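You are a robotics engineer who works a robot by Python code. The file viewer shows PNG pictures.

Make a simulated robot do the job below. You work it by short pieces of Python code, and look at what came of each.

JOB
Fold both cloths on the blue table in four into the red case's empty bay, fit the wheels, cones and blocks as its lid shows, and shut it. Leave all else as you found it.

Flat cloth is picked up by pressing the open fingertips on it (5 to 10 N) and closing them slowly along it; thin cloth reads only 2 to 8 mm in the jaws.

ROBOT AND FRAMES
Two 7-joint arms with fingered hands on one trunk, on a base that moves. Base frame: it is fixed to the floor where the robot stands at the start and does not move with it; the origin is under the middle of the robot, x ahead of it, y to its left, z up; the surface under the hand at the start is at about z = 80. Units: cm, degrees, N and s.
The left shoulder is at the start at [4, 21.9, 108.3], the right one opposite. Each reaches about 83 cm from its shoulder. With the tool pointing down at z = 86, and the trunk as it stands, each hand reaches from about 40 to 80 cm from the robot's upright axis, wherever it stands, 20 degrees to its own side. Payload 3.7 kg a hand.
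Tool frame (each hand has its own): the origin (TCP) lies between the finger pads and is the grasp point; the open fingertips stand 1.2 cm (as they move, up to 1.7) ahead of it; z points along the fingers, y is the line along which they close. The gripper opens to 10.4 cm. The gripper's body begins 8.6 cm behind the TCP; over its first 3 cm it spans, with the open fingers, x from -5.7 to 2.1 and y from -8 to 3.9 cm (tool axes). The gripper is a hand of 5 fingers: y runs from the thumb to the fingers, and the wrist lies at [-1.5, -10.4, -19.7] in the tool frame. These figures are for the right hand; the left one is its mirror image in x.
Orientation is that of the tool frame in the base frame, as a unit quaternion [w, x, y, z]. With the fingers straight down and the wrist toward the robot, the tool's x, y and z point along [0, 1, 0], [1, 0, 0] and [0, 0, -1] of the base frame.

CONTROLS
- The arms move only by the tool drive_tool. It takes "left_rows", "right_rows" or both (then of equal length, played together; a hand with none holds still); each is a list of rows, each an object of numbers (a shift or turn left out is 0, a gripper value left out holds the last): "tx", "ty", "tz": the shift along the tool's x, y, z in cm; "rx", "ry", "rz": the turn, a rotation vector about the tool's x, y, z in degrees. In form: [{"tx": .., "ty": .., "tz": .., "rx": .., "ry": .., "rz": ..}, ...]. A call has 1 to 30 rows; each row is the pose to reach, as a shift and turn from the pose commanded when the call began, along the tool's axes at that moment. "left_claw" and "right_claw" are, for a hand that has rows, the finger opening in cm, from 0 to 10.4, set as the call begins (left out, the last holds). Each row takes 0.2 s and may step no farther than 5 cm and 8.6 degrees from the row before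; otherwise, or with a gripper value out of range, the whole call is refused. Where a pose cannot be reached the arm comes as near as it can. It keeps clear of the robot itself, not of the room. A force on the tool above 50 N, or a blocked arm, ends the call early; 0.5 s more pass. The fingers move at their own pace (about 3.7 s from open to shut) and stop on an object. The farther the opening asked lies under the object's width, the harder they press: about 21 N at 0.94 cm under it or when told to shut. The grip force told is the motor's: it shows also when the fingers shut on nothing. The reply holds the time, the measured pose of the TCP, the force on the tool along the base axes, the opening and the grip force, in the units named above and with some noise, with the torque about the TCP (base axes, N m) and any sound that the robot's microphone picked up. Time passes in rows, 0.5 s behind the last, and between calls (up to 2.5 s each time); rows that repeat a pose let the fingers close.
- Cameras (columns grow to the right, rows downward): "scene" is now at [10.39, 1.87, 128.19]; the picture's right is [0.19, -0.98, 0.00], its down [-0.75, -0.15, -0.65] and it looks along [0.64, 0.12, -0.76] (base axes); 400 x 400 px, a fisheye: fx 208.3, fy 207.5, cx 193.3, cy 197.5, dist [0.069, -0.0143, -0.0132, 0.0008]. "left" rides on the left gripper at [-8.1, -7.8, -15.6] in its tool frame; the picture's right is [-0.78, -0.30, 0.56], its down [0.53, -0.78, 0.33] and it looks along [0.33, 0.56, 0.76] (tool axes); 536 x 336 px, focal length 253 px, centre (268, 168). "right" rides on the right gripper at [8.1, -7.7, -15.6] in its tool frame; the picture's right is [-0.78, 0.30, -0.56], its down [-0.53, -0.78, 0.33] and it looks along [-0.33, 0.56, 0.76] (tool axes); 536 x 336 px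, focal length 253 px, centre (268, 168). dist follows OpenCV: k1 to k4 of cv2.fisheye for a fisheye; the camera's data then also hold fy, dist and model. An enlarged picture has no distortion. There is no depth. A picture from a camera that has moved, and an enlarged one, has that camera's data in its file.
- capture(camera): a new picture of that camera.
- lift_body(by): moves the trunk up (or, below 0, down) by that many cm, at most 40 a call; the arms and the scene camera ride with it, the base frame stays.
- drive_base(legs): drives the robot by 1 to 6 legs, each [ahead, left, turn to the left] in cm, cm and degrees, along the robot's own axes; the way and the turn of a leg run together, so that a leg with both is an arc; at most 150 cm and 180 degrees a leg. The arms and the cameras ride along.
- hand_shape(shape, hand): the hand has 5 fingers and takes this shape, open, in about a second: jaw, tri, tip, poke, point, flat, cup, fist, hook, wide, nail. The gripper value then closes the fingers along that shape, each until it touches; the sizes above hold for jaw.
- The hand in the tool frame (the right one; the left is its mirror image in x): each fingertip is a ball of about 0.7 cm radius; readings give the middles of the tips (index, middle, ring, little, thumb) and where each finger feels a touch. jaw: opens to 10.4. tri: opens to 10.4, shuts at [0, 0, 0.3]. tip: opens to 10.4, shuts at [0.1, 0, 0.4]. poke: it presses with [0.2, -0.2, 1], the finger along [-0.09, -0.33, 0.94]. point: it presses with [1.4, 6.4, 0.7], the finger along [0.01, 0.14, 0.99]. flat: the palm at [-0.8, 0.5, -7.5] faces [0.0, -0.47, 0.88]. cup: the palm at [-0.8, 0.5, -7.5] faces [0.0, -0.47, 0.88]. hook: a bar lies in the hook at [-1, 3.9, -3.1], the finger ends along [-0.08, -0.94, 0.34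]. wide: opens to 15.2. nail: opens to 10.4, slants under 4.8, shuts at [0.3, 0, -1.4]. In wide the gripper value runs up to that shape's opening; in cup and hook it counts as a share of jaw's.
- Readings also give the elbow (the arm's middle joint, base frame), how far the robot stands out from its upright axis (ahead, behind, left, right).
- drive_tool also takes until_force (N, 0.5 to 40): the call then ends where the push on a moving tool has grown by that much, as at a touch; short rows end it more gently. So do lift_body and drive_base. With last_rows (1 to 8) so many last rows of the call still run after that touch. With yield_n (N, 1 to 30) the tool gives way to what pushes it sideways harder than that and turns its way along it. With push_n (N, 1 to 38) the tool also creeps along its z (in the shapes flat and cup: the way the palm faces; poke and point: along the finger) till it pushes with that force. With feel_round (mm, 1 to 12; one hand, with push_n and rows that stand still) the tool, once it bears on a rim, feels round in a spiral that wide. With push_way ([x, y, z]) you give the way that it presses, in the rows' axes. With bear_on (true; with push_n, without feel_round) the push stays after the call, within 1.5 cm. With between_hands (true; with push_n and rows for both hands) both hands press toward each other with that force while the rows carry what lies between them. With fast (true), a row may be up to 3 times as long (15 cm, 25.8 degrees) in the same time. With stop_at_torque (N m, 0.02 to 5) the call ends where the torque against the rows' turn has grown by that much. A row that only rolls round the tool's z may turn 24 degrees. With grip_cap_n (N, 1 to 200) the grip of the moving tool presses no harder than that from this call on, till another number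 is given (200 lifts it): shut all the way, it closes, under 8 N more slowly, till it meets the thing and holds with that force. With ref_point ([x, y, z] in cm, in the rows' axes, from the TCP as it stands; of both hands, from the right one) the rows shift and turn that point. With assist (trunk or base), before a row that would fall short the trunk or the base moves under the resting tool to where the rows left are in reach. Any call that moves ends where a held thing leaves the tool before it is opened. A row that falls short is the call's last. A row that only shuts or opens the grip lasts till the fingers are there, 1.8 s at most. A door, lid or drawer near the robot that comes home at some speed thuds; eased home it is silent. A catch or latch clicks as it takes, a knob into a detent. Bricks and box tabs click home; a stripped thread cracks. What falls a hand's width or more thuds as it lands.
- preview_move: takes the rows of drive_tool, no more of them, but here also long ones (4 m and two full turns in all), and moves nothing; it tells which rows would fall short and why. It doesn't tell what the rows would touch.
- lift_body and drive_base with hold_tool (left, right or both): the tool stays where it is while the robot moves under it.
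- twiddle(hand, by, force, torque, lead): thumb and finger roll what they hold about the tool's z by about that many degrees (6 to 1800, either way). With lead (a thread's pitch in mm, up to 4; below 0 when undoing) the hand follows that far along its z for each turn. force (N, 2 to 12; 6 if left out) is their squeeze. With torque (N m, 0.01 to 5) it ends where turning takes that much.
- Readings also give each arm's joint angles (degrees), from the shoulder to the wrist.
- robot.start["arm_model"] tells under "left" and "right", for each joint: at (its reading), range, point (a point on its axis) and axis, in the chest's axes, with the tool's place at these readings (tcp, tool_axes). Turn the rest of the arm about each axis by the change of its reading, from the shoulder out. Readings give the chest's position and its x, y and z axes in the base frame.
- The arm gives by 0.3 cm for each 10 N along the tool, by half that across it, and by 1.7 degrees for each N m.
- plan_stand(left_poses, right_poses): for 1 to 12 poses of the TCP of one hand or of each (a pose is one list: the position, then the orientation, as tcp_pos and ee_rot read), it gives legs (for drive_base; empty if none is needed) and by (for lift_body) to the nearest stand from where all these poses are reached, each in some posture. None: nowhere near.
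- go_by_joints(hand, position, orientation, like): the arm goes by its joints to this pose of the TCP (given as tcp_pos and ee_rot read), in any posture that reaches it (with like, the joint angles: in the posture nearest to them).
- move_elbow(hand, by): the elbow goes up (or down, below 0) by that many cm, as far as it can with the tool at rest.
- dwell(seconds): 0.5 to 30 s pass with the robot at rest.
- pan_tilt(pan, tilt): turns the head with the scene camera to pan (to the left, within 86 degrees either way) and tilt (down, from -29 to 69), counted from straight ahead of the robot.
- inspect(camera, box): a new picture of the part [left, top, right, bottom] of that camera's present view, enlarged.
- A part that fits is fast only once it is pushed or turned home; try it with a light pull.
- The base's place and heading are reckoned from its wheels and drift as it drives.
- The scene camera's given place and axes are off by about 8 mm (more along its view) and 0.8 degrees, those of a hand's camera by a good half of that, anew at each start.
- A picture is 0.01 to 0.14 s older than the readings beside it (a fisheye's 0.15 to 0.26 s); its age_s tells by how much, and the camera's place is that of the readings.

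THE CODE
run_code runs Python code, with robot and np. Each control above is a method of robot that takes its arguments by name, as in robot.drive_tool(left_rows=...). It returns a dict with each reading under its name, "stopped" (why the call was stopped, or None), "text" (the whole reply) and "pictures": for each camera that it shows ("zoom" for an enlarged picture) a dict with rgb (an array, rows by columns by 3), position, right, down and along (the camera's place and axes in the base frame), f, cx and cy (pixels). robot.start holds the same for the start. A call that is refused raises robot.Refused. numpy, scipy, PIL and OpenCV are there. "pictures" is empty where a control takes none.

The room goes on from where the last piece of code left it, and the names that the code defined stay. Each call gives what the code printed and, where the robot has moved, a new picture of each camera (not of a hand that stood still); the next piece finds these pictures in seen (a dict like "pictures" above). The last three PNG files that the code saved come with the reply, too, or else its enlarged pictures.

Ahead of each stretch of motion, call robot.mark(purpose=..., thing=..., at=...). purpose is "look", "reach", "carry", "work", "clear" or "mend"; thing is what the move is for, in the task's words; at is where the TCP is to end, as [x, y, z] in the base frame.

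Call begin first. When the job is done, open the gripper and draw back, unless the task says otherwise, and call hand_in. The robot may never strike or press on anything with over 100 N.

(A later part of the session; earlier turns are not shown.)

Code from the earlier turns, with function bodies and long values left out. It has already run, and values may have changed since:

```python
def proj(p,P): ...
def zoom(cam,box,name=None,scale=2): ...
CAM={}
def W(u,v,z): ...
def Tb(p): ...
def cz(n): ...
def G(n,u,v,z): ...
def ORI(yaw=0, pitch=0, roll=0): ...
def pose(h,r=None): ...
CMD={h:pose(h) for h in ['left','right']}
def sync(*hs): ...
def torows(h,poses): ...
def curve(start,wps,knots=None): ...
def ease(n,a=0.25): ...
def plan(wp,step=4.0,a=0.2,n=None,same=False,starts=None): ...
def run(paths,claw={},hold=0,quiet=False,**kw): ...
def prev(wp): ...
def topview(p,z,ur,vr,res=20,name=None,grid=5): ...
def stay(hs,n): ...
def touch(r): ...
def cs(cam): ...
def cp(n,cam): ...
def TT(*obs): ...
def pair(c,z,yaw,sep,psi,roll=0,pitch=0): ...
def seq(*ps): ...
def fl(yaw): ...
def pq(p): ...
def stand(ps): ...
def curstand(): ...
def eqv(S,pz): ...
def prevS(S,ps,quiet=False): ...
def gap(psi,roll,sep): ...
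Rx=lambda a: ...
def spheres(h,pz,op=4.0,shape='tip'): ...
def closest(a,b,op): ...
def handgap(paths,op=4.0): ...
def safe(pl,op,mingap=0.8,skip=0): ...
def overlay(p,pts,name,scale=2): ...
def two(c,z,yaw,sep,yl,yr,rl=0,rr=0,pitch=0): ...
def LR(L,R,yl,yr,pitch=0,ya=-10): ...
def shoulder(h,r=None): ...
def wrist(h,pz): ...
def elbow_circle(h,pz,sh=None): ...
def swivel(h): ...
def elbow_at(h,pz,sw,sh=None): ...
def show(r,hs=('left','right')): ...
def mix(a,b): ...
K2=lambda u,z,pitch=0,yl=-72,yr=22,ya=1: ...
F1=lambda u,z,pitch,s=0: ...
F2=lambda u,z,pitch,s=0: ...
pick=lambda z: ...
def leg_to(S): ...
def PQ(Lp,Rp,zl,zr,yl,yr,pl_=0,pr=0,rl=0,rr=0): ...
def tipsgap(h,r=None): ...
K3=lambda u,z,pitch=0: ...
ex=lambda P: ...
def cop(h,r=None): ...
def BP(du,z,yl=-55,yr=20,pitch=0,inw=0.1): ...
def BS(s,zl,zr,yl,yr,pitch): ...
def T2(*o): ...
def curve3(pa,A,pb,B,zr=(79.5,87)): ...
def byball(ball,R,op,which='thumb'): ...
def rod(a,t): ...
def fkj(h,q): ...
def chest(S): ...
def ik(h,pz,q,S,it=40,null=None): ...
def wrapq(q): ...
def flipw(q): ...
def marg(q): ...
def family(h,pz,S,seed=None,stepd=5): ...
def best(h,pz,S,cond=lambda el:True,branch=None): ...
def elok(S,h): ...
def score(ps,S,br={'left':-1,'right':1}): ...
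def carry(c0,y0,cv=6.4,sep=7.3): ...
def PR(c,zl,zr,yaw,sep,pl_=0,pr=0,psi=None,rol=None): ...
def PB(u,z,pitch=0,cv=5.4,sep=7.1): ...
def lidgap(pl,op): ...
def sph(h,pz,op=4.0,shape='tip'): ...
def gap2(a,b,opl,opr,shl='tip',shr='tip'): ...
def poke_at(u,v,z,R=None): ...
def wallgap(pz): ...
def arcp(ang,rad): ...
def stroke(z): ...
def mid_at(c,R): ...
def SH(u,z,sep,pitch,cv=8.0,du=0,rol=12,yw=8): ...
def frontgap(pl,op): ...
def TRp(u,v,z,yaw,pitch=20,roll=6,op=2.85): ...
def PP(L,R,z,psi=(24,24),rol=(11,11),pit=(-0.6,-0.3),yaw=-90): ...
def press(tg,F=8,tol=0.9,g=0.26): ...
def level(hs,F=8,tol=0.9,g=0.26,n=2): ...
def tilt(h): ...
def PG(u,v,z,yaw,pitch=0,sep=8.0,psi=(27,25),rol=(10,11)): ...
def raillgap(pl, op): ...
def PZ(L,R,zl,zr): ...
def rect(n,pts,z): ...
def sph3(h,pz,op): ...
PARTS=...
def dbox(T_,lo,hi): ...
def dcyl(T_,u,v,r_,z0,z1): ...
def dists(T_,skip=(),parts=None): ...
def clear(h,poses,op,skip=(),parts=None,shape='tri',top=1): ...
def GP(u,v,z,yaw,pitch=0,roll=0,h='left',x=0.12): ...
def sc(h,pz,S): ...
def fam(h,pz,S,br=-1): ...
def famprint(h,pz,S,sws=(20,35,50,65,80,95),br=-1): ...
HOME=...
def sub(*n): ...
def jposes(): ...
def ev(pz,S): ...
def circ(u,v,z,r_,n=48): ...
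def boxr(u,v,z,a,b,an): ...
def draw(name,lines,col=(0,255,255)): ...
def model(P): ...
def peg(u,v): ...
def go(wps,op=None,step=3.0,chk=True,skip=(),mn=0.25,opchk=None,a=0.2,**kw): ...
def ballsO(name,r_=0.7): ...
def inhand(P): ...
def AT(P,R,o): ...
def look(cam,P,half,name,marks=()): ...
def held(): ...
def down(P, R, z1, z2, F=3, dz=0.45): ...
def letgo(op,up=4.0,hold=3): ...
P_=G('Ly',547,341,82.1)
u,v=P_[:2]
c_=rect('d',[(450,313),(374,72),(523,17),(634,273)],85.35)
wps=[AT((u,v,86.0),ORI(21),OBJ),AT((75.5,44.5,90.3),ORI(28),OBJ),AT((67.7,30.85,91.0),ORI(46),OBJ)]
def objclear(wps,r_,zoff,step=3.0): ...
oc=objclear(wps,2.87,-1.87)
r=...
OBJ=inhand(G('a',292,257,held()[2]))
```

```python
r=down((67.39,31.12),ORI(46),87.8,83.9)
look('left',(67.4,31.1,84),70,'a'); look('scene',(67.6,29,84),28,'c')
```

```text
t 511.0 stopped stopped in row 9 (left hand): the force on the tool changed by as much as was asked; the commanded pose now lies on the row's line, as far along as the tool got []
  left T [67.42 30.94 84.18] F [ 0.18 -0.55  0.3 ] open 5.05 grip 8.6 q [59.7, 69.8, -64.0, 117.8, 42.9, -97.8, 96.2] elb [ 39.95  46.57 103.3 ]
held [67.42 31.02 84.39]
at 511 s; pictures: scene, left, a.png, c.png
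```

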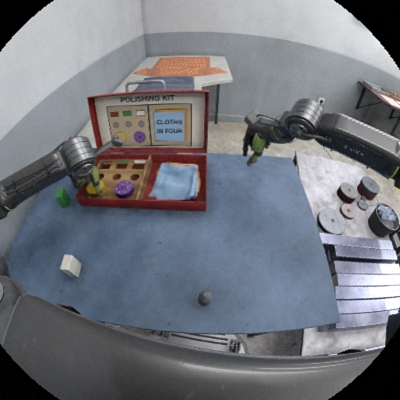

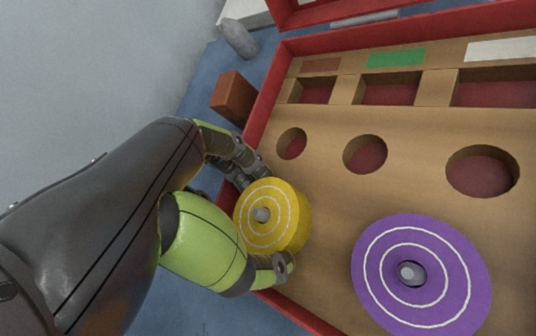

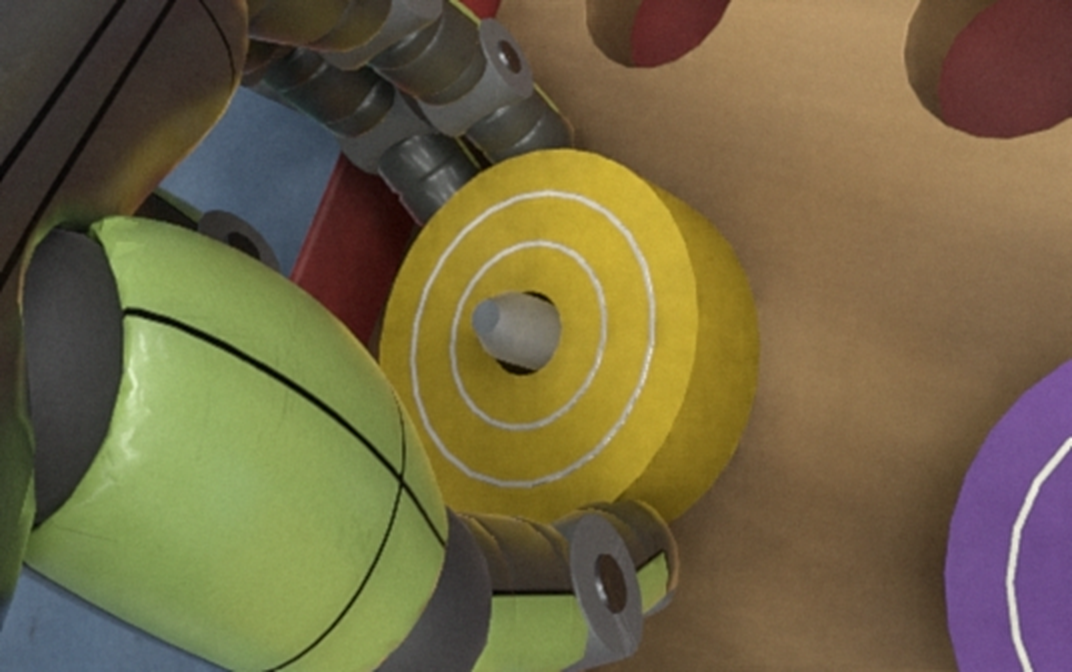

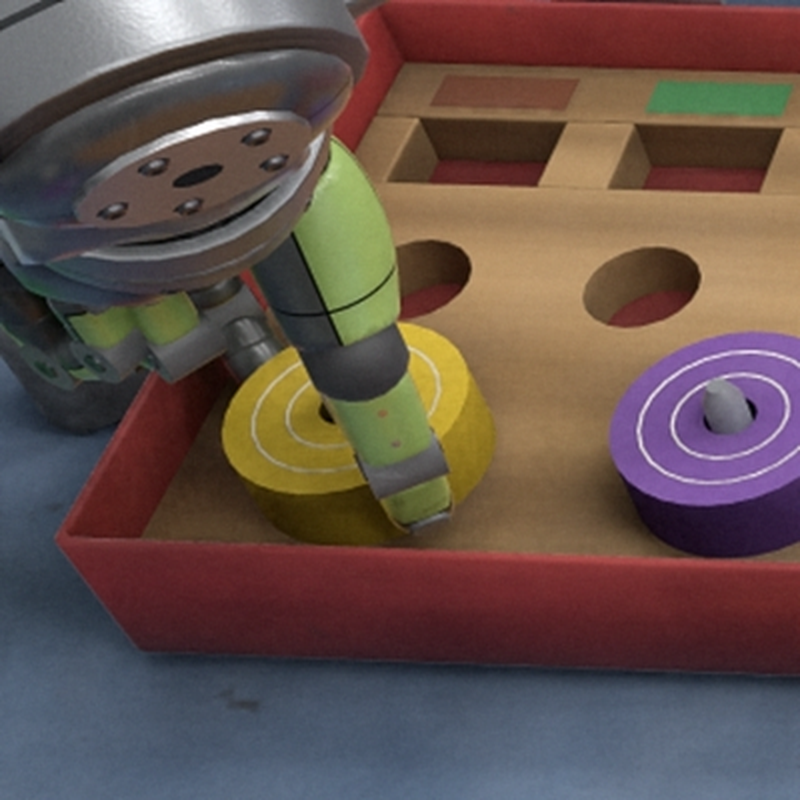

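```python
PARTS['yellow']=HOME['yellow']
robot.mark(purpose='clear',thing='yellow wheel',at=W(67.4,31,88).round(1).tolist())
r=letgo(6.3,3.3)
u,v=PARTS['cone1'][1:3]
print([(y,clear('left',GP(u-0.15,v-0.15,83.1,y),3.9,('cone1','table'))) for y in (40,50,60,70)])
robot.mark(purpose='reach',thing='cone',at=W(u,v,83.4).round(1).tolist())
if not r['stopped']: r=go([GP(69,35.5,89.2,50),GP(u-0.1,v,87.3,55,x=0.08)],op=3.9,opchk=6.0,step=2.4,skip=('table',))
look('scene',(67.6,29,84),28,'c'); look('left',(u,v,83.5),60,'a'); draw('a',model(['c',u,v,80.2,0])+ballsO('a')); print(r['left_fingertips'])
```

```text
t 513.2 stopped None []
  left T [67.33 30.98 87.44] F [ 0.21 -0.46 -0.1 ] open 6.38 grip 0.0 q [62.8, 70.1, -61.3, 118.8, 46.0, -101.7, 93.8] elb [ 40.06  46.65 104.1 ]
[(40, (0.48, 'brown', 3)), (50, (0.99, 'brown', 3)), (60, (0.7, 'lwall', 7)), (70, (0.48, 'lwall', 7))]
rows 7 clear [(2.42, 'cone1', 16), (2.52, 'lwall', 16)] elbow 47.7
gap min 26.94
every row is in reach
t 515.1 stopped None []
  left T [71.54 41.1  87.64] F [ 0.18 -0.55 -0.1 ] open 3.92 grip 0.0 q [62.2, 73.4, -58.7, 101.1, 46.1, -93.4, 84.9] elb [ 38.62  47.56 104.8 ]
[[-0.86, 2.5, 0.31], [0.89, 2.79, 0.4], [2.57, -0.73, -5.67], [3.56, -0.83, -6.22], [0.02, -2.7, 0.36]]
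at 515 s; pictures: scene, left, c.png, a.png
```

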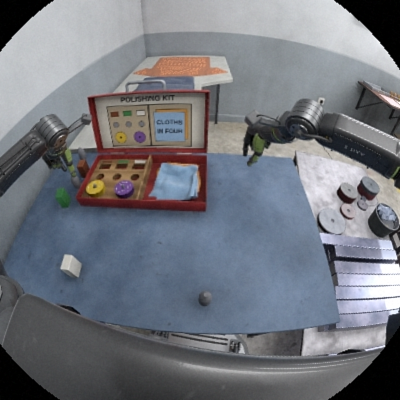

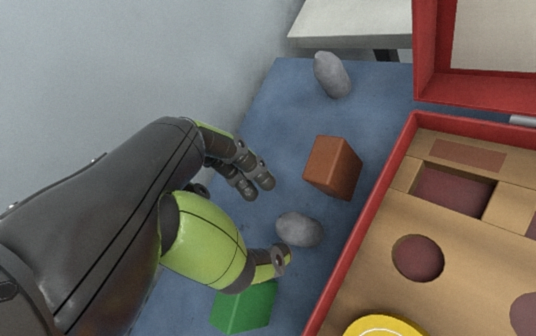

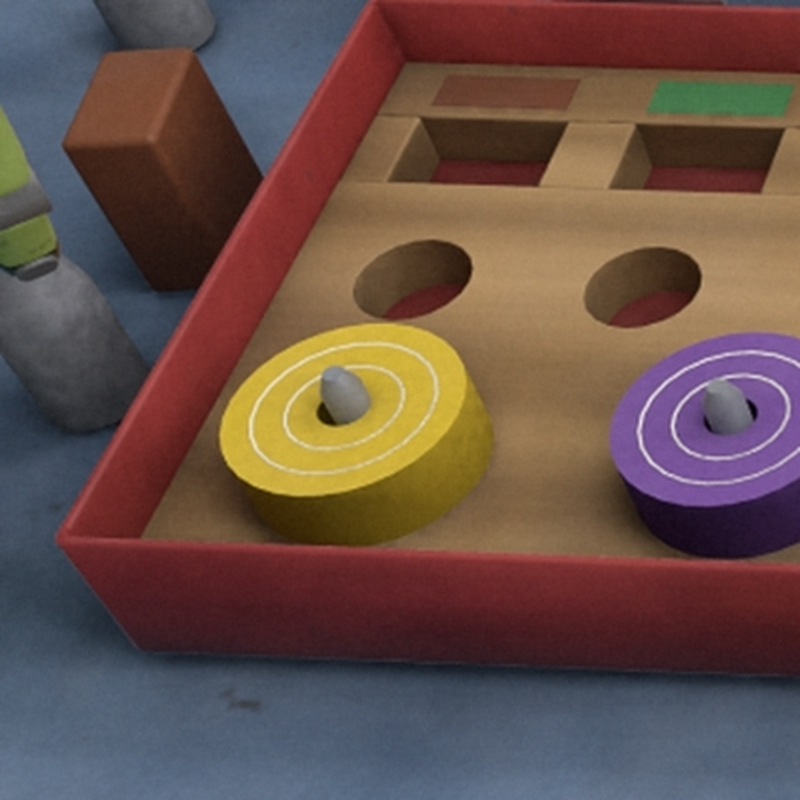

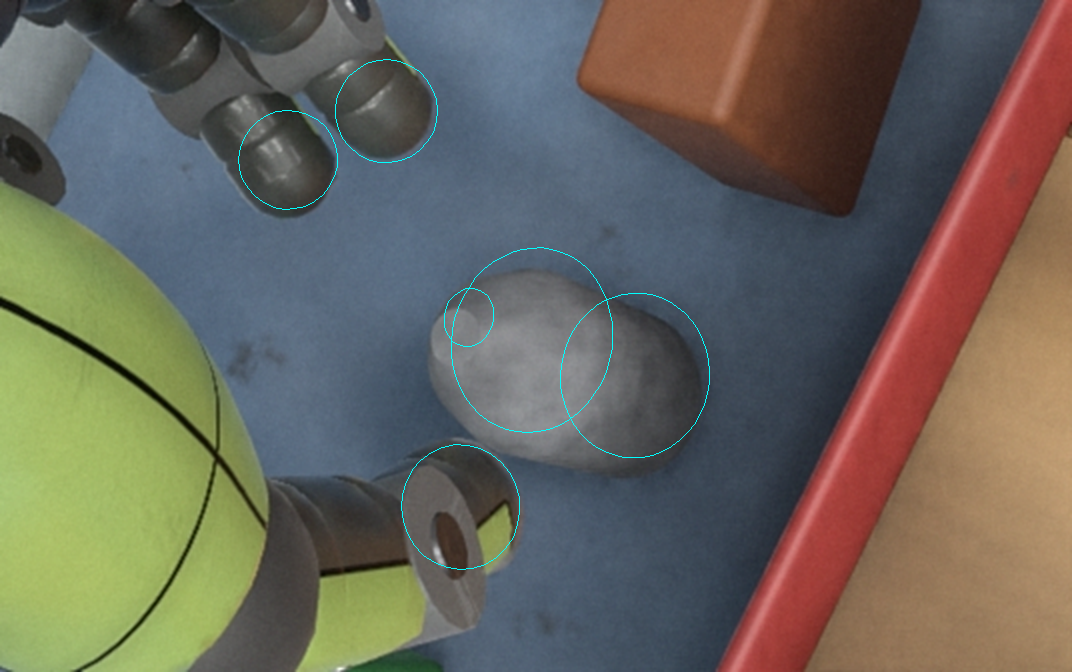

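```python
P_=G('a',455,337,85.6); print(P_); u,v=P_[:2]
def pick(u,v,z,yaw,close,pitch=0,roll=0,cap=8,x=0.08,zmid=None):
    z0=Tb(CMD['left'][0])[2]-0.33; zmid=zmid or z0-1.0
    pl=plan({'left':[GP(u,v,zmid,yaw,pitch,roll,x=x),GP(u,v,(zmid+z)/2,yaw,pitch,roll,x=x),GP(u,v,z,yaw,pitch,roll,x=x)]},step=1.2)
    r=run(pl)
    if r['stopped'] or np.linalg.norm(r['left_force'])>2.2: print('contact?'); touch(r); return r
    r=run(stay(['left'],3),claw={'left':close},grip_cap_n=cap); print(r['left_fingertips']); print(r['left_touch'] if 'left_touch' in r else ''); return r
r=pick(u,v,83.15,53,1.6)
look('left',(u,v,83),55,'a'); draw('a',model(['c',u,v,80.25,0]))
```

```text
[71.37 41.11 85.6 ]
t 516.5 stopped None []
  left T [71.34 41.15 83.49] F [ 0.5  -0.52  0.2 ] open 3.92 grip 0.1 q [57.0, 74.0, -60.4, 101.0, 44.2, -86.7, 86.5] elb [ 37.92  47.73 104.11]
t 518.4 stopped None []
  left T [71.36 41.11 83.48] F [-0.03 -0.61  1.2 ] open 2.15 grip 7.2 q [57.0, 74.0, -60.4, 100.9, 44.2, -86.7, 86.6] elb [ 37.92  47.71 104.  ]
[[-0.98, 1.8, 0.4], [0.86, 1.62, 0.37], [2.35, -0.59, -6.38], [3.6, -0.69, -6.88], [0.03, -1.97, 0.32]]
[[-0.64, 1.41, 0.37], [0.61, 1.16, 0.38], None, None, [-0.1, -1.3, 0.31]]
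at 518 s; pictures: scene, left, a.png
```

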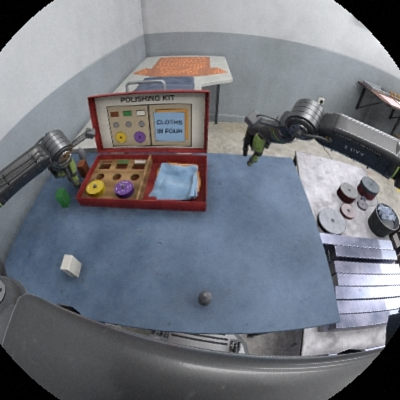

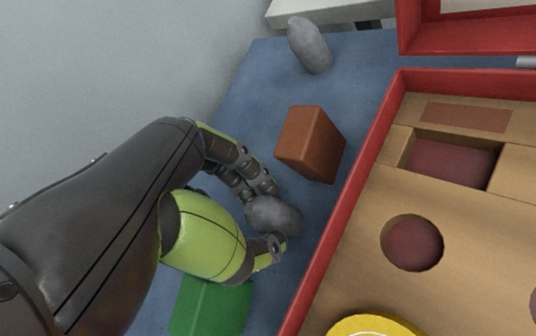

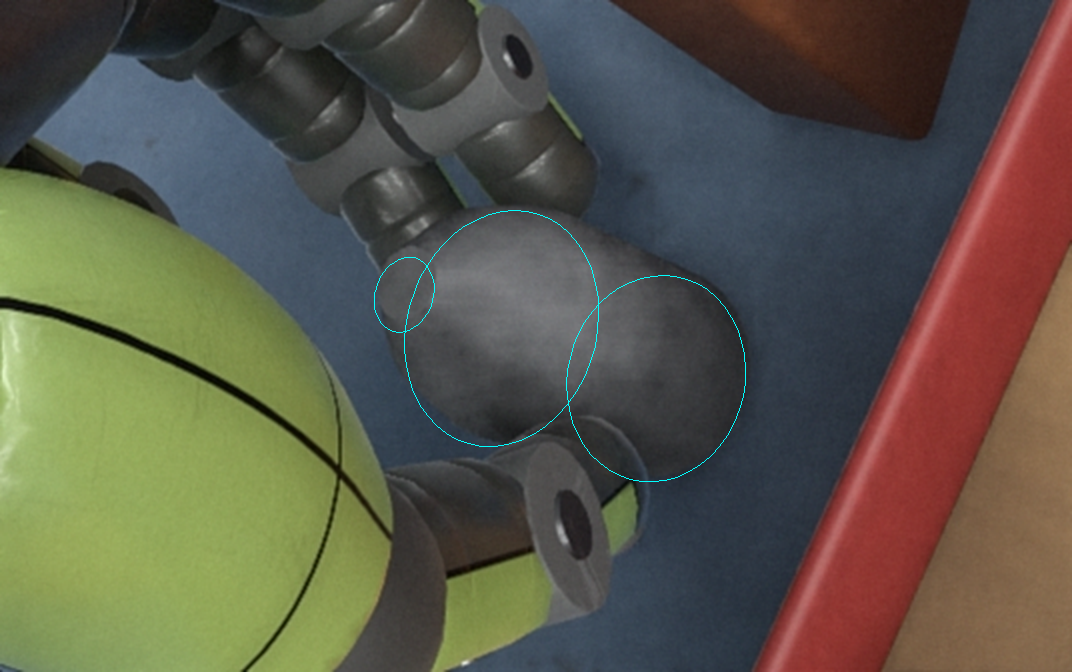

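```python
OBJ=inhand((u,v,80.25)); print(OBJ); PARTS.pop('cone1')
robot.mark(purpose='carry',thing='cone',at=W(73.85,26.35,84).round(1).tolist())
wps=[AT((u,v-0.1,84.3),ORI(52),OBJ),AT((72,37.5,86.8),ORI(48),OBJ),AT((73.3,30,86.9),ORI(39),OBJ),AT((73.85,26.35,85.6),ORI(35),OBJ)]
oc=objclear(wps,1.35,0); print(oc)
if oc[0]>0.9: r=go(wps,step=2.6,skip=('table',),opchk=2.7)
def cone_in(name):
    p,R=pose('left'); b=held(); draw(name,model(['c',*b,0])[:3]+[circ(HT[0],HT[1],82.26,1.52)])
HT=(73.85,26.35)
look('scene',(73.9,26.3,86),26,'c'); cone_in('c')
look('left',(73.85,26.35,86.5),48,'a'); cone_in('a'); print(held())
```

```text
[-0.01  0.01  3.23]
(2.5, 'lwall')
rows 11 clear [(1.49, 'brown', 3), (1.8, 'lwall', 7)] elbow 48.0
gap min 22.84
every row is in reach
t 521.0 stopped None []
  left T [73.77 26.35 88.82] F [ 0.05 -0.22  0.  ] open 2.32 grip 8.2 q [68.3, 59.2, -62.3, 106.9, 44.7, -97.5, 80.7] elb [ 44.99  42.99 103.19]
[73.78 26.34 85.59]
at 521 s; pictures: scene, left, c.png, a.png
```

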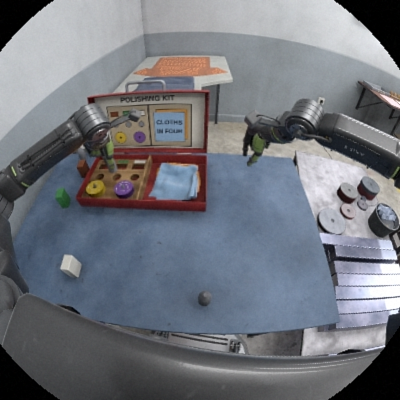

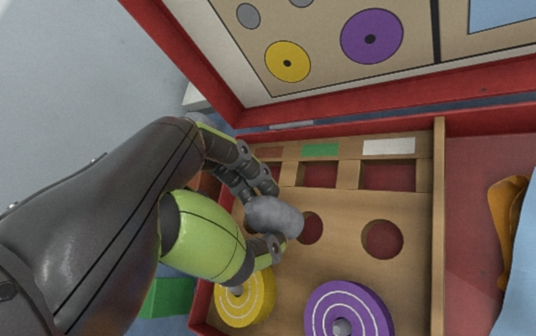

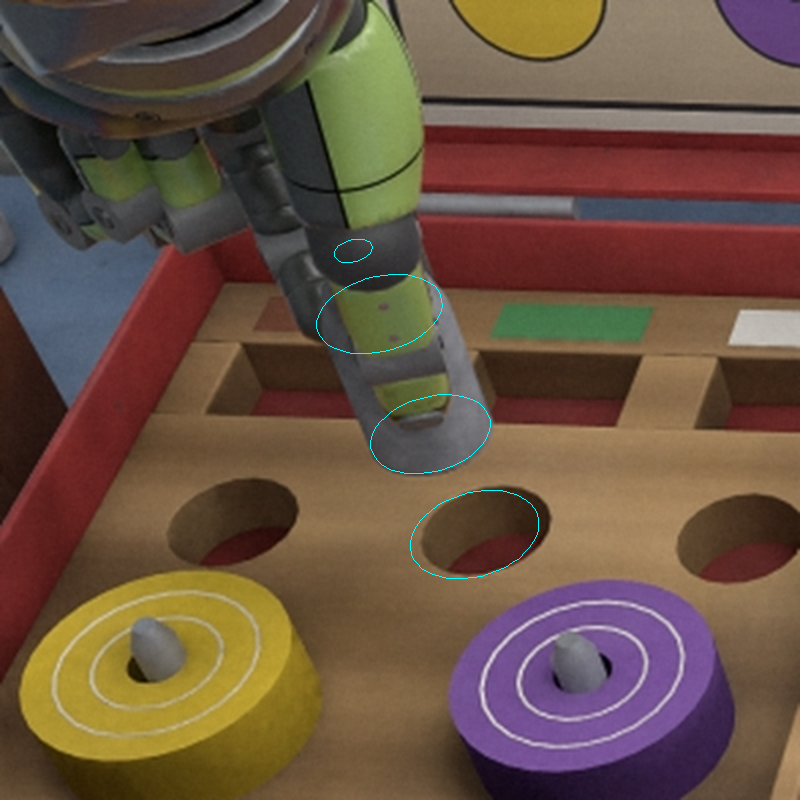

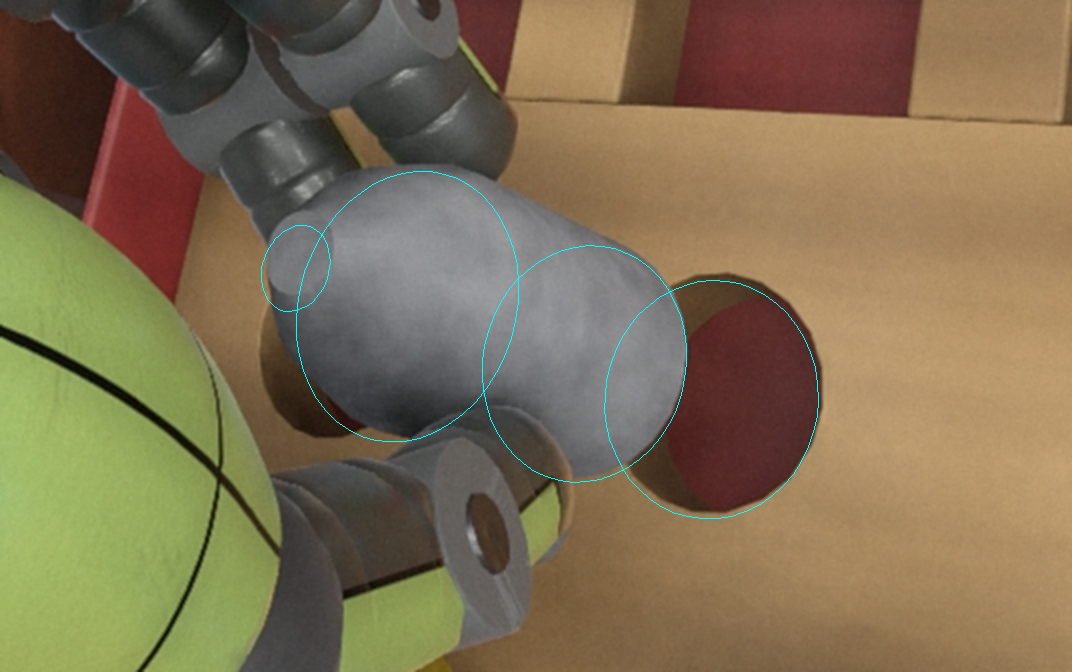

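```python
H_=G('a',716,393,82.45); print(H_)
r=down((H_[0],H_[1]),ORI(35),83.4,80.5,F=3,dz=0.4)
look('left',(73.85,26.35,83),55,'a'); look('scene',(73.9,26.3,84),26,'c')
```

```text
[73.9  26.15 82.45]
t 524.1 stopped stopped in row 8 (left hand): the force on the tool changed by as much as was asked; the commanded pose now lies on the row's line, as far along as the tool got []
  left T [73.82 26.19 84.08] F [-0.15  0.24  1.4 ] open 2.41 grip 8.3 q [62.7, 58.7, -63.9, 106.0, 40.4, -92.5, 83.5] elb [ 44.54  42.88 101.4 ]
held [73.82 26.18 80.85]
at 524 s; pictures: scene, left, a.png, c.png
```

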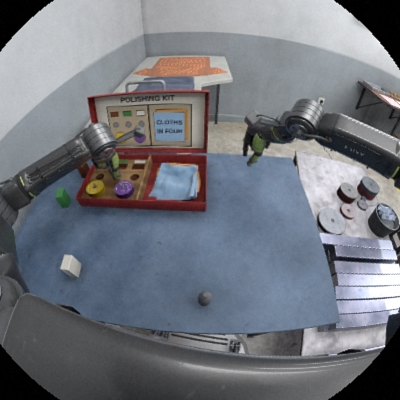

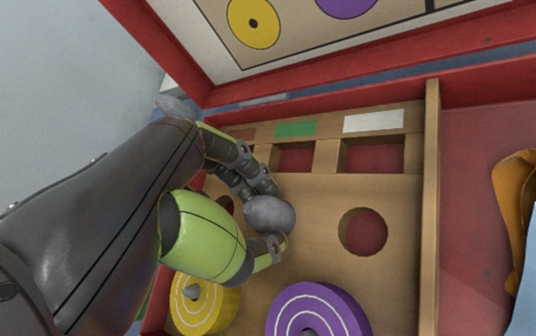

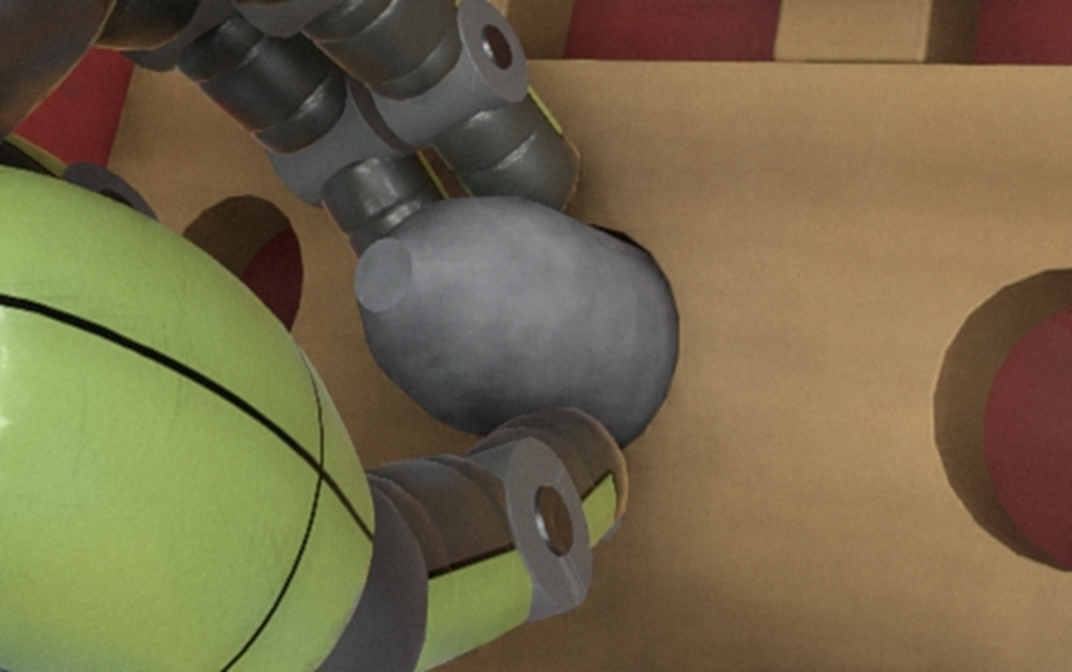

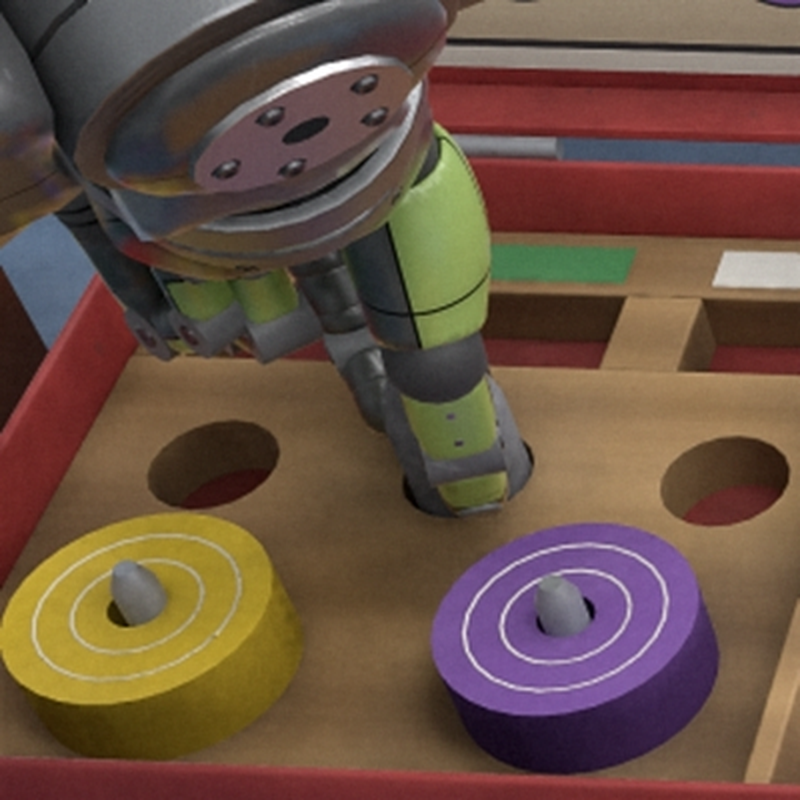

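```python
PARTS['cone1']=HOME['cone1']
robot.mark(purpose='clear',thing='cone',at=W(73.8,26.2,88).round(1).tolist())
r=letgo(3.8,4.0)
u,v=PARTS['cone2'][1:3]
robot.mark(purpose='reach',thing='cone',at=W(u,v,83.4).round(1).tolist())
if not r['stopped']: r=go([GP(75.5,32,89.3,30),GP(81,42,89.3,19),GP(u,v,87.3,15,x=0.08)],step=3.0,opchk=3.9,skip=('table',))
look('scene',(73.9,26.3,84),26,'c'); look('left',(u,v,83.5),60,'a'); draw('a',model(['c',u,v,80.25,0])+ballsO('a'))
```

```text
t 526.6 stopped None []
  left T [73.75 26.18 88.09] F [ 0.14 -0.75 -0.2 ] open 3.86 grip 0.0 q [66.5, 58.7, -61.3, 106.9, 43.5, -97.3, 80.9] elb [ 44.96  42.9  102.62]
rows 11 clear [(1.88, 'cone1', 6), (1.91, 'cone2', 16)] elbow 46.3
gap min 23.4
every row is in reach
t 529.3 stopped None []
  left T [86.74 45.74 87.74] F [-0.13 -0.59 -0.3 ] open 3.86 grip 0.0 q [73.0, 54.9, -56.4, 49.4, 60.7, -61.9, 14.4] elb [ 46.98  41.4  104.29]
at 529 s; pictures: scene, left, c.png, a.png
```

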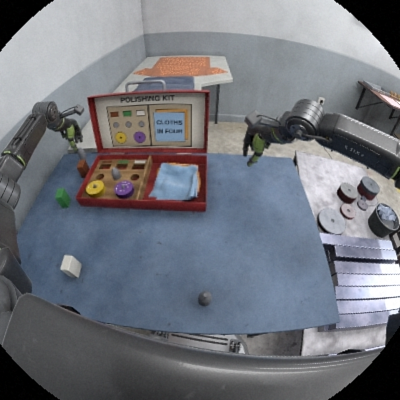

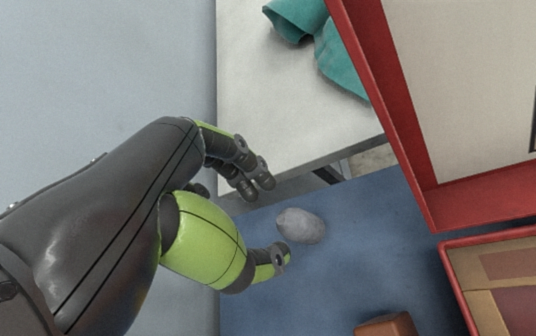

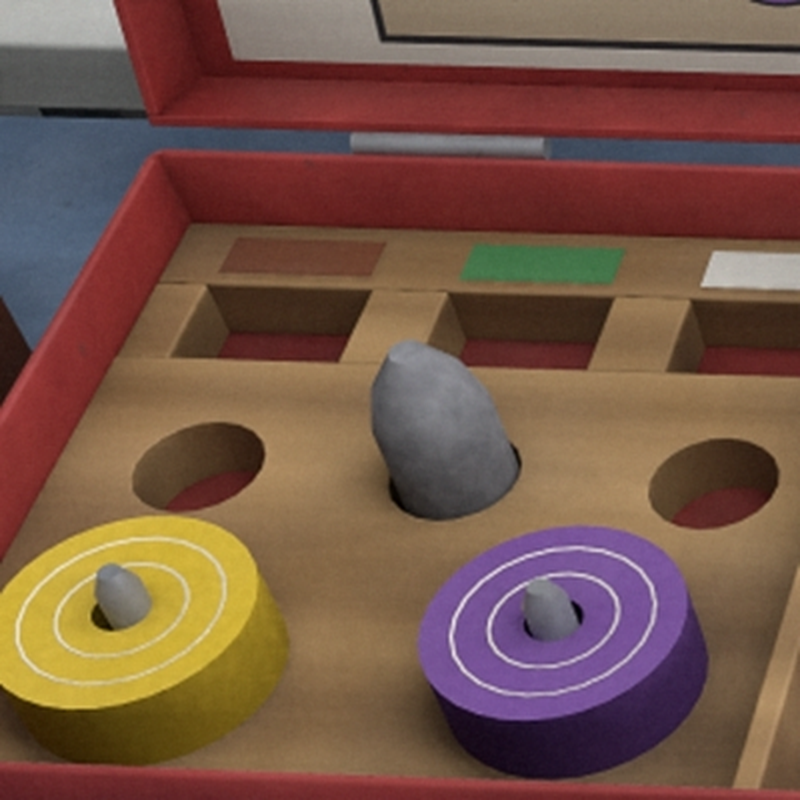

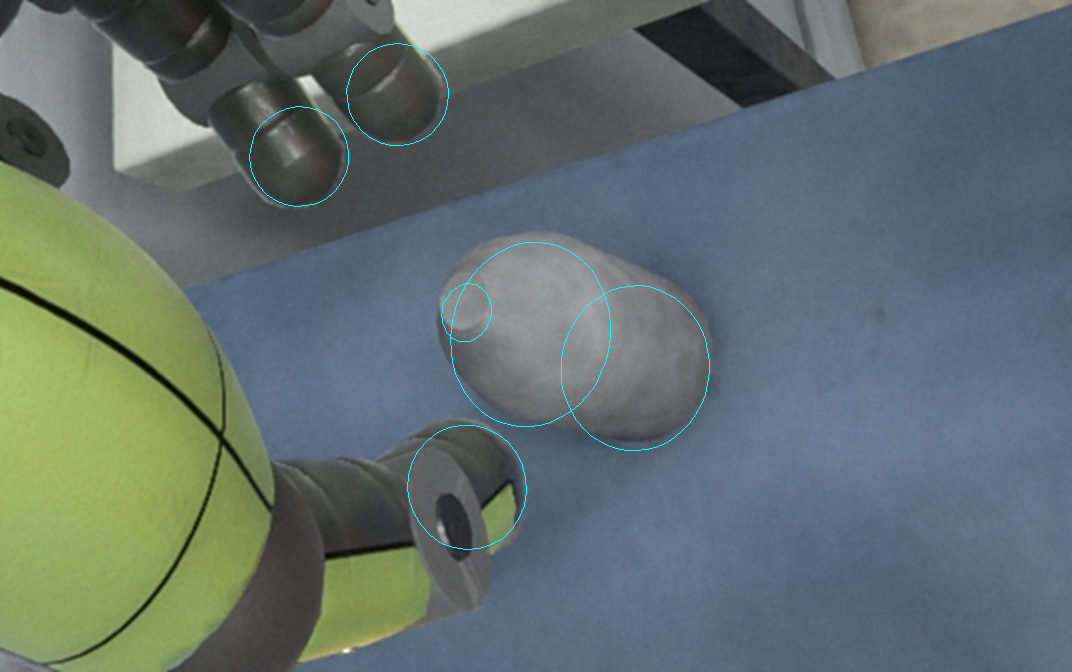

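```python
P_=G('a',464,302,85.6); print(P_); u,v=P_[:2]; PARTS['cone2'][1:3]=u,v
r=pick(u,v,83.2,15,1.6)
ok=1.8<r['left_opening']<2.8 and r['left_finger_force']>5
if ok:
    OBJ=inhand((u,v,80.25)); print(OBJ); PARTS.pop('cone2')
    HT=(73.9,32.4)
    robot.mark(purpose='carry',thing='cone',at=W(*HT,84).round(1).tolist())
    wps=[AT((u-0.1,v,84.0),ORI(14),OBJ),AT((83,44,87.3),ORI(5),OBJ),AT((76.5,36.5,87.6),ORI(-20),OBJ),AT((*HT,85.6),ORI(-32),OBJ)]
    oc=objclear(wps,1.35,0); print(oc)
    if oc[0]>0.9: r=go(wps,step=2.8,skip=('table',),opchk=2.7)
    look('scene',(*HT,86),26,'c'); cone_in('c')
    look('left',(*HT,86.5),48,'a'); cone_in('a'); print(held())
```

```text
[86.88 45.83 85.6 ]
t 530.8 stopped None []
  left T [86.9  45.79 83.63] F [ 0.18 -0.55  0.2 ] open 3.86 grip 0.1 q [68.6, 53.6, -56.0, 47.2, 60.7, -56.9, 14.4] elb [ 47.    40.99 102.69]
t 532.7 stopped None []
  left T [86.89 45.8  83.63] F [ 0.11 -0.43  0.  ] open 2.2 grip 8.2 q [68.6, 53.6, -56.0, 47.2, 60.7, -56.9, 14.4] elb [ 47.    40.99 102.69]
[[-0.95, 1.83, 0.38], [0.87, 1.69, 0.42], [2.39, -0.68, -6.3], [3.6, -0.62, -6.77], [0.19, -1.93, 0.3]]
[[-0.71, 1.35, 0.4], [0.46, 1.17, 0.36], None, None, [-0.07, -1.39, 0.39]]
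[ 0.02 -0.    3.38]
(2.0, 'lwall')
rows 15 clear [(3.86, 'lid', 3), (3.93, 'lwall', 6)] elbow 48.0
gap min 36.42
every row is in reach
t 536.2 stopped None []
  left T [73.83 32.4  89.03] F [ 0.11 -0.43 -0.2 ] open 2.2 grip 7.9 q [59.0, 74.8, -51.9, 91.6, 89.6, -61.6, -12.0] elb [ 37.77  47.96 104.99]
[73.84 32.4  85.65]
at 536 s; pictures: scene, left, c.png, a.png
```

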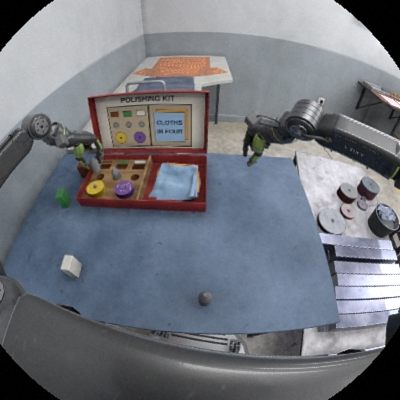

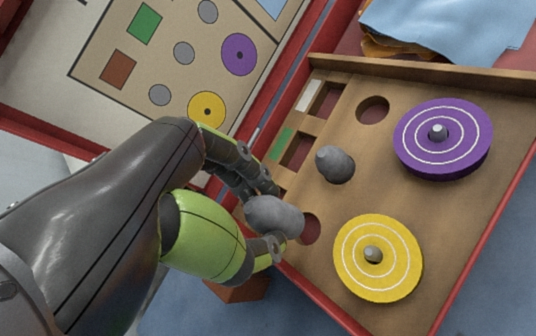

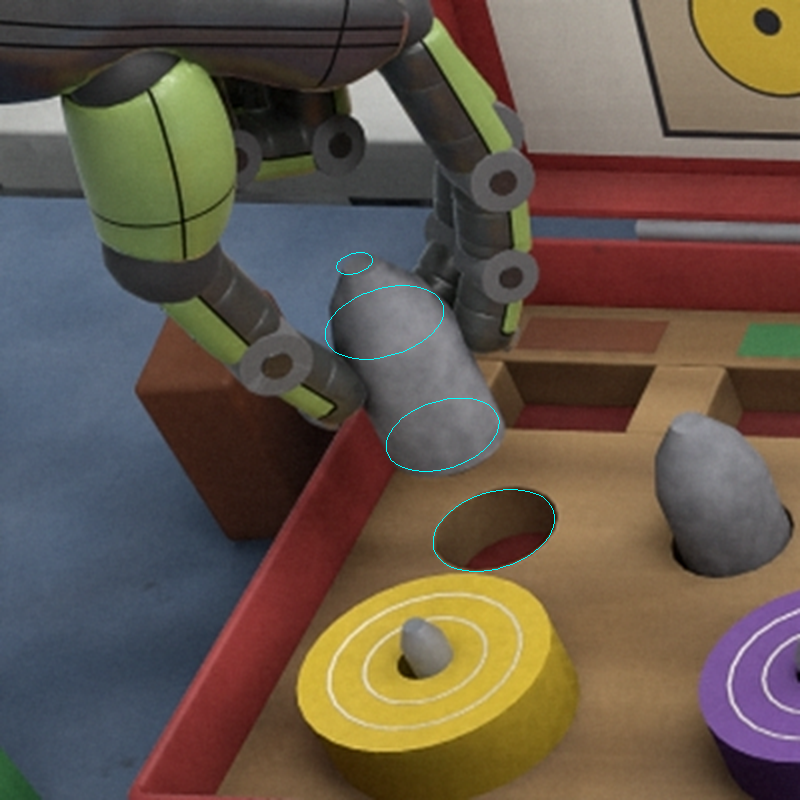

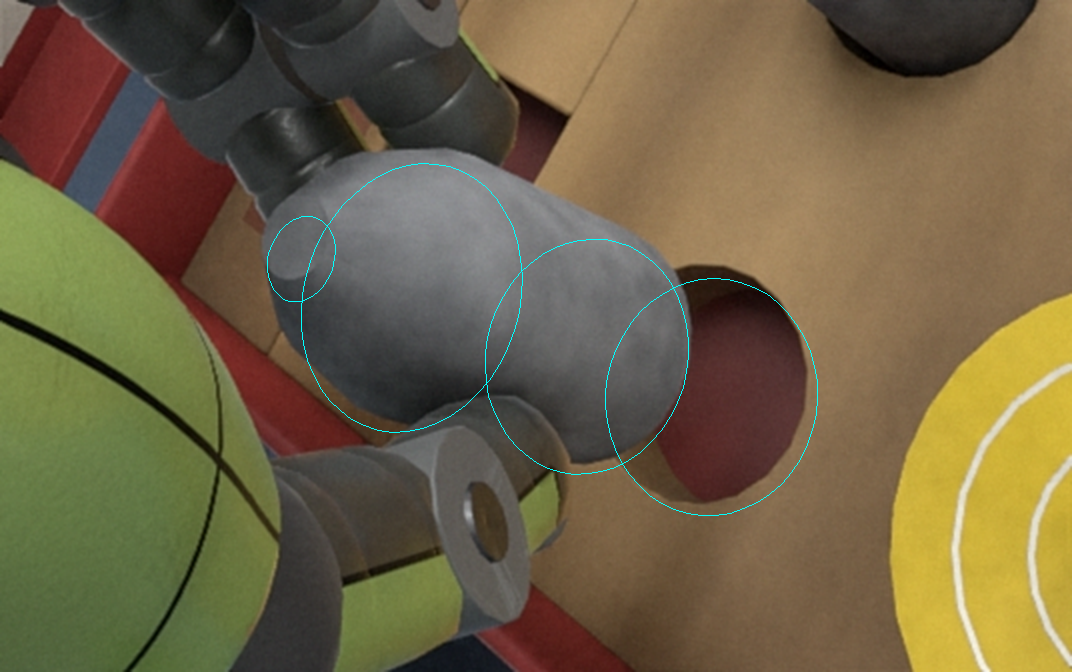

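```python
def pix(name,P): return (proj(cz(name),W(*P))*2).round(1)
def shifted(name,P,dx,dy,z=None): q=pix(name,P); return G(name,q[0]+dx,q[1]+dy,P[2] if z is None else z)
b=shifted('a',held(),0,-11); OBJ=inhand(b); H_=shifted('a',(*HT,82.26),-10,-14,82.45); print(b,H_,OBJ)
r=down((H_[0],H_[1]),ORI(-32),83.4,80.4,F=3,dz=0.4)
look('left',(*HT,83),55,'a'); look('scene',(*HT,84),26,'c')
```

```text
[73.92 32.3  85.65] [74.03 32.3  82.45] [-0.03  0.11  3.38]
t 539.3 stopped stopped in row 8 (left hand): the force on the tool changed by as much as was asked; the commanded pose now lies on the row's line, as far along as the tool got []
  left T [73.98 32.37 84.2 ] F [ 0.33 -0.38  1.2 ] open 2.06 grip 8.2 q [53.5, 73.9, -53.5, 90.6, 88.1, -54.9, -13.1] elb [ 37.72  47.76 103.79]
held [74.06 32.29 80.82]
at 539 s; pictures: scene, left, a.png, c.png
```

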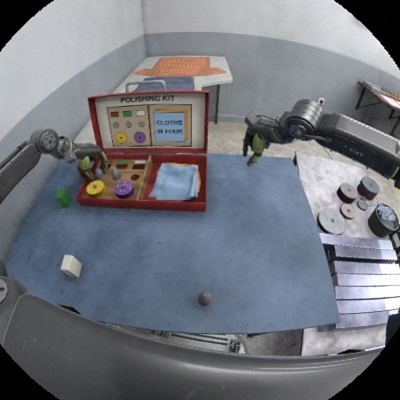

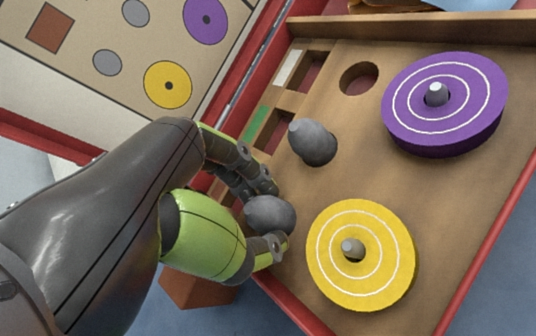

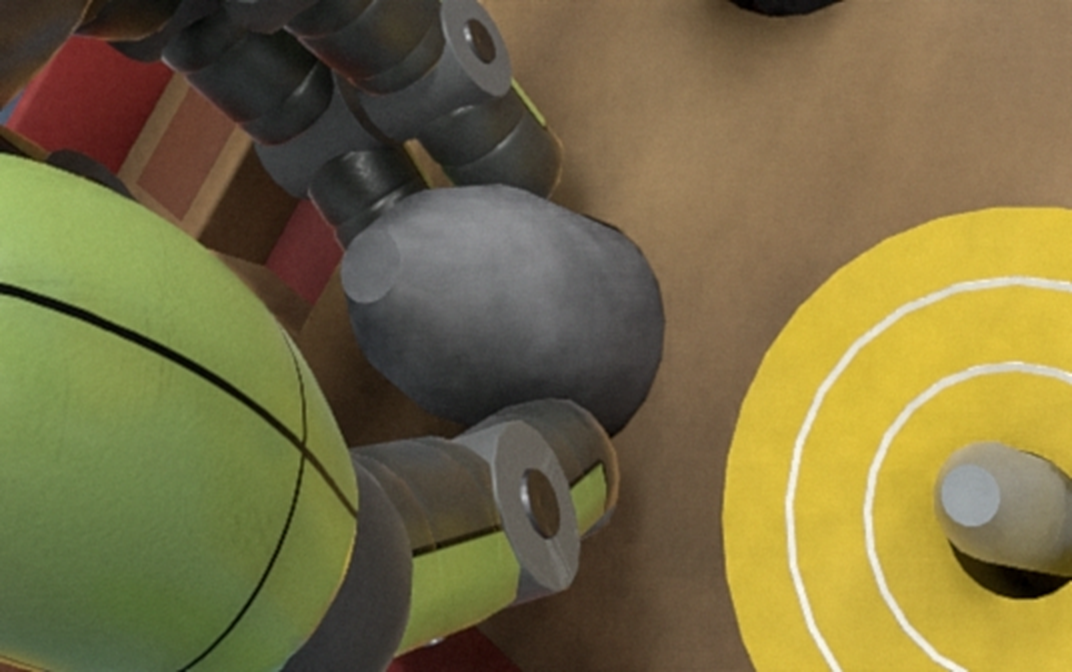

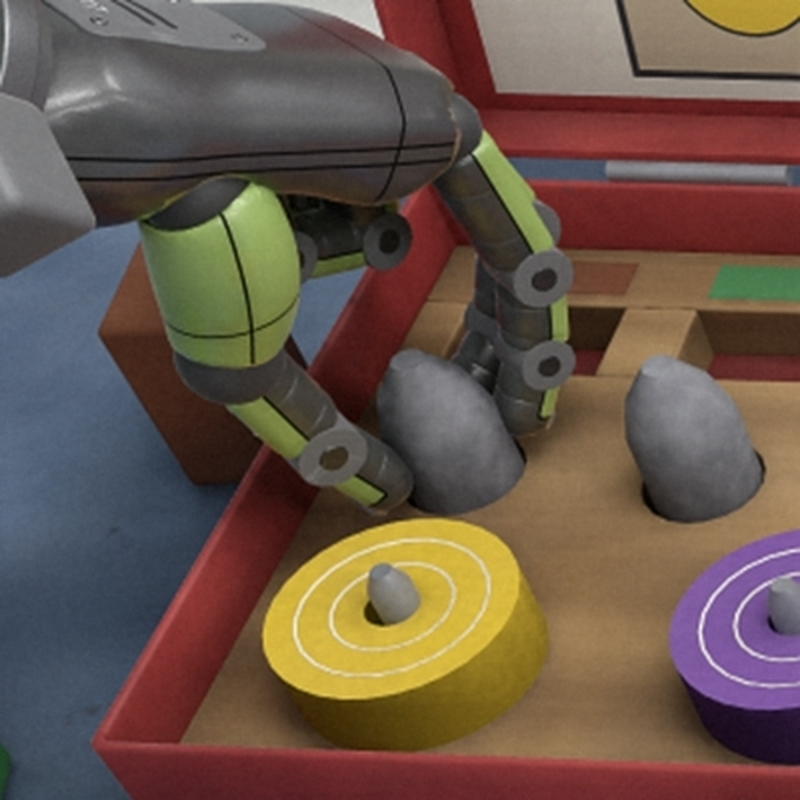

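```python
look('scene',(38.35,-3.4,83),20,'c',model(PARTS['cone0']))
for y in (-110,-125,-140,-155):
    print(y,famprint('left',GP(38.3,-3.4,83.2,y),curstand(),(50,65,80,95)))
    t=prevS(curstand(),[{'left':GP(74,32.3,89,-32)},{'left':GP(55,15,91,-80)},{'left':GP(38.3,-3.4,88,y)},{'left':GP(38.3,-3.4,83.2,y)}],quiet=True); print(t)
```

```text
-110 [(50, 1, (46, 31, 89)), (65, 1, (49, 34, 96)), (80, 1, (51, 34, 101)), (95, 1, (53, 33, 109))]
left hand would fall short: row 3 (row 3: joint 4 at its end (1 is at the shoulder); short by 5.1 cm and 6.0 degrees; another posture of the arm reaches the last pose; with assist the robot looks for a place from which the rows ar
-125 [(50, 7, (46, 30, 89)), (65, 7, (50, 32, 96)), (80, 7, (52, 33, 103)), (95, 7, (53, 32, 107))]
every row is in reach
-140 [(50, 12, (48, 28, 90)), (65, 12, (51, 30, 95)), (80, 12, (53, 31, 103)), (95, 12, (54, 30, 108))]
every row is in reach
-155 [(50, 12, (47, 25, 88)), (65, 18, (52, 28, 97)), (80, 18, (54, 29, 102)), (95, 18, (55, 28, 110))]
every row is in reach
at 539 s; pictures: scene, c.png
```

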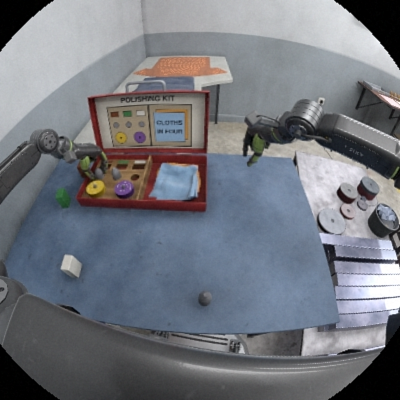

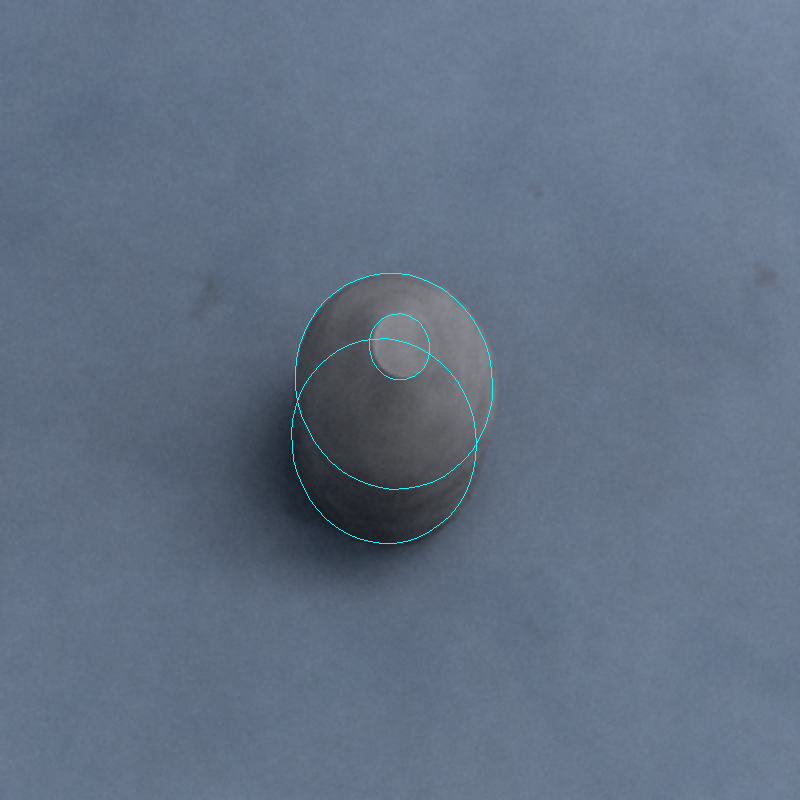

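```python
PARTS['cone2']=HOME['cone2']
robot.mark(purpose='clear',thing='cone',at=W(74,32.3,88).round(1).tolist())
r=letgo(3.6,4.0)
u,v=PARTS['cone0'][1:3]
robot.mark(purpose='reach',thing='cone',at=W(u,v,83.4).round(1).tolist())
if not r['stopped']: r=go([GP(69,28,89.5,-46),GP(53,12,89.5,-98),GP(u,v,87.3,-145,x=0.08)],op=3.9,step=3.6,skip=('table',))
look('scene',(74,29,84),26,'c'); look('left',(u,v,83.5),60,'a'); draw('a',model(['c',u,v,80.25,0])+ballsO('a'))
```

```text
t 541.7 stopped None []
  left T [73.92 32.36 88.19] F [ 0.28 -0.57 -0.1 ] open 3.45 grip 0.1 q [57.5, 74.3, -51.2, 91.5, 88.6, -61.0, -11.9] elb [ 37.83  47.83 104.72]
rows 18 clear [(1.36, 'cone0', 16), (2.07, 'cone2', 16)] elbow 49.0
gap min 13.36
every row is in reach
t 546.5 stopped None []
  left T [38.15 -3.24 87.47] F [ 0.01 -0.41 -0.2 ] open 3.77 grip 0.0 q [63.6, 27.4, -67.8, 131.5, 100.6, -82.5, -37.0] elb [52.51 28.51 96.8 ]
at 546 s; pictures: scene, left, c.png, a.png
```

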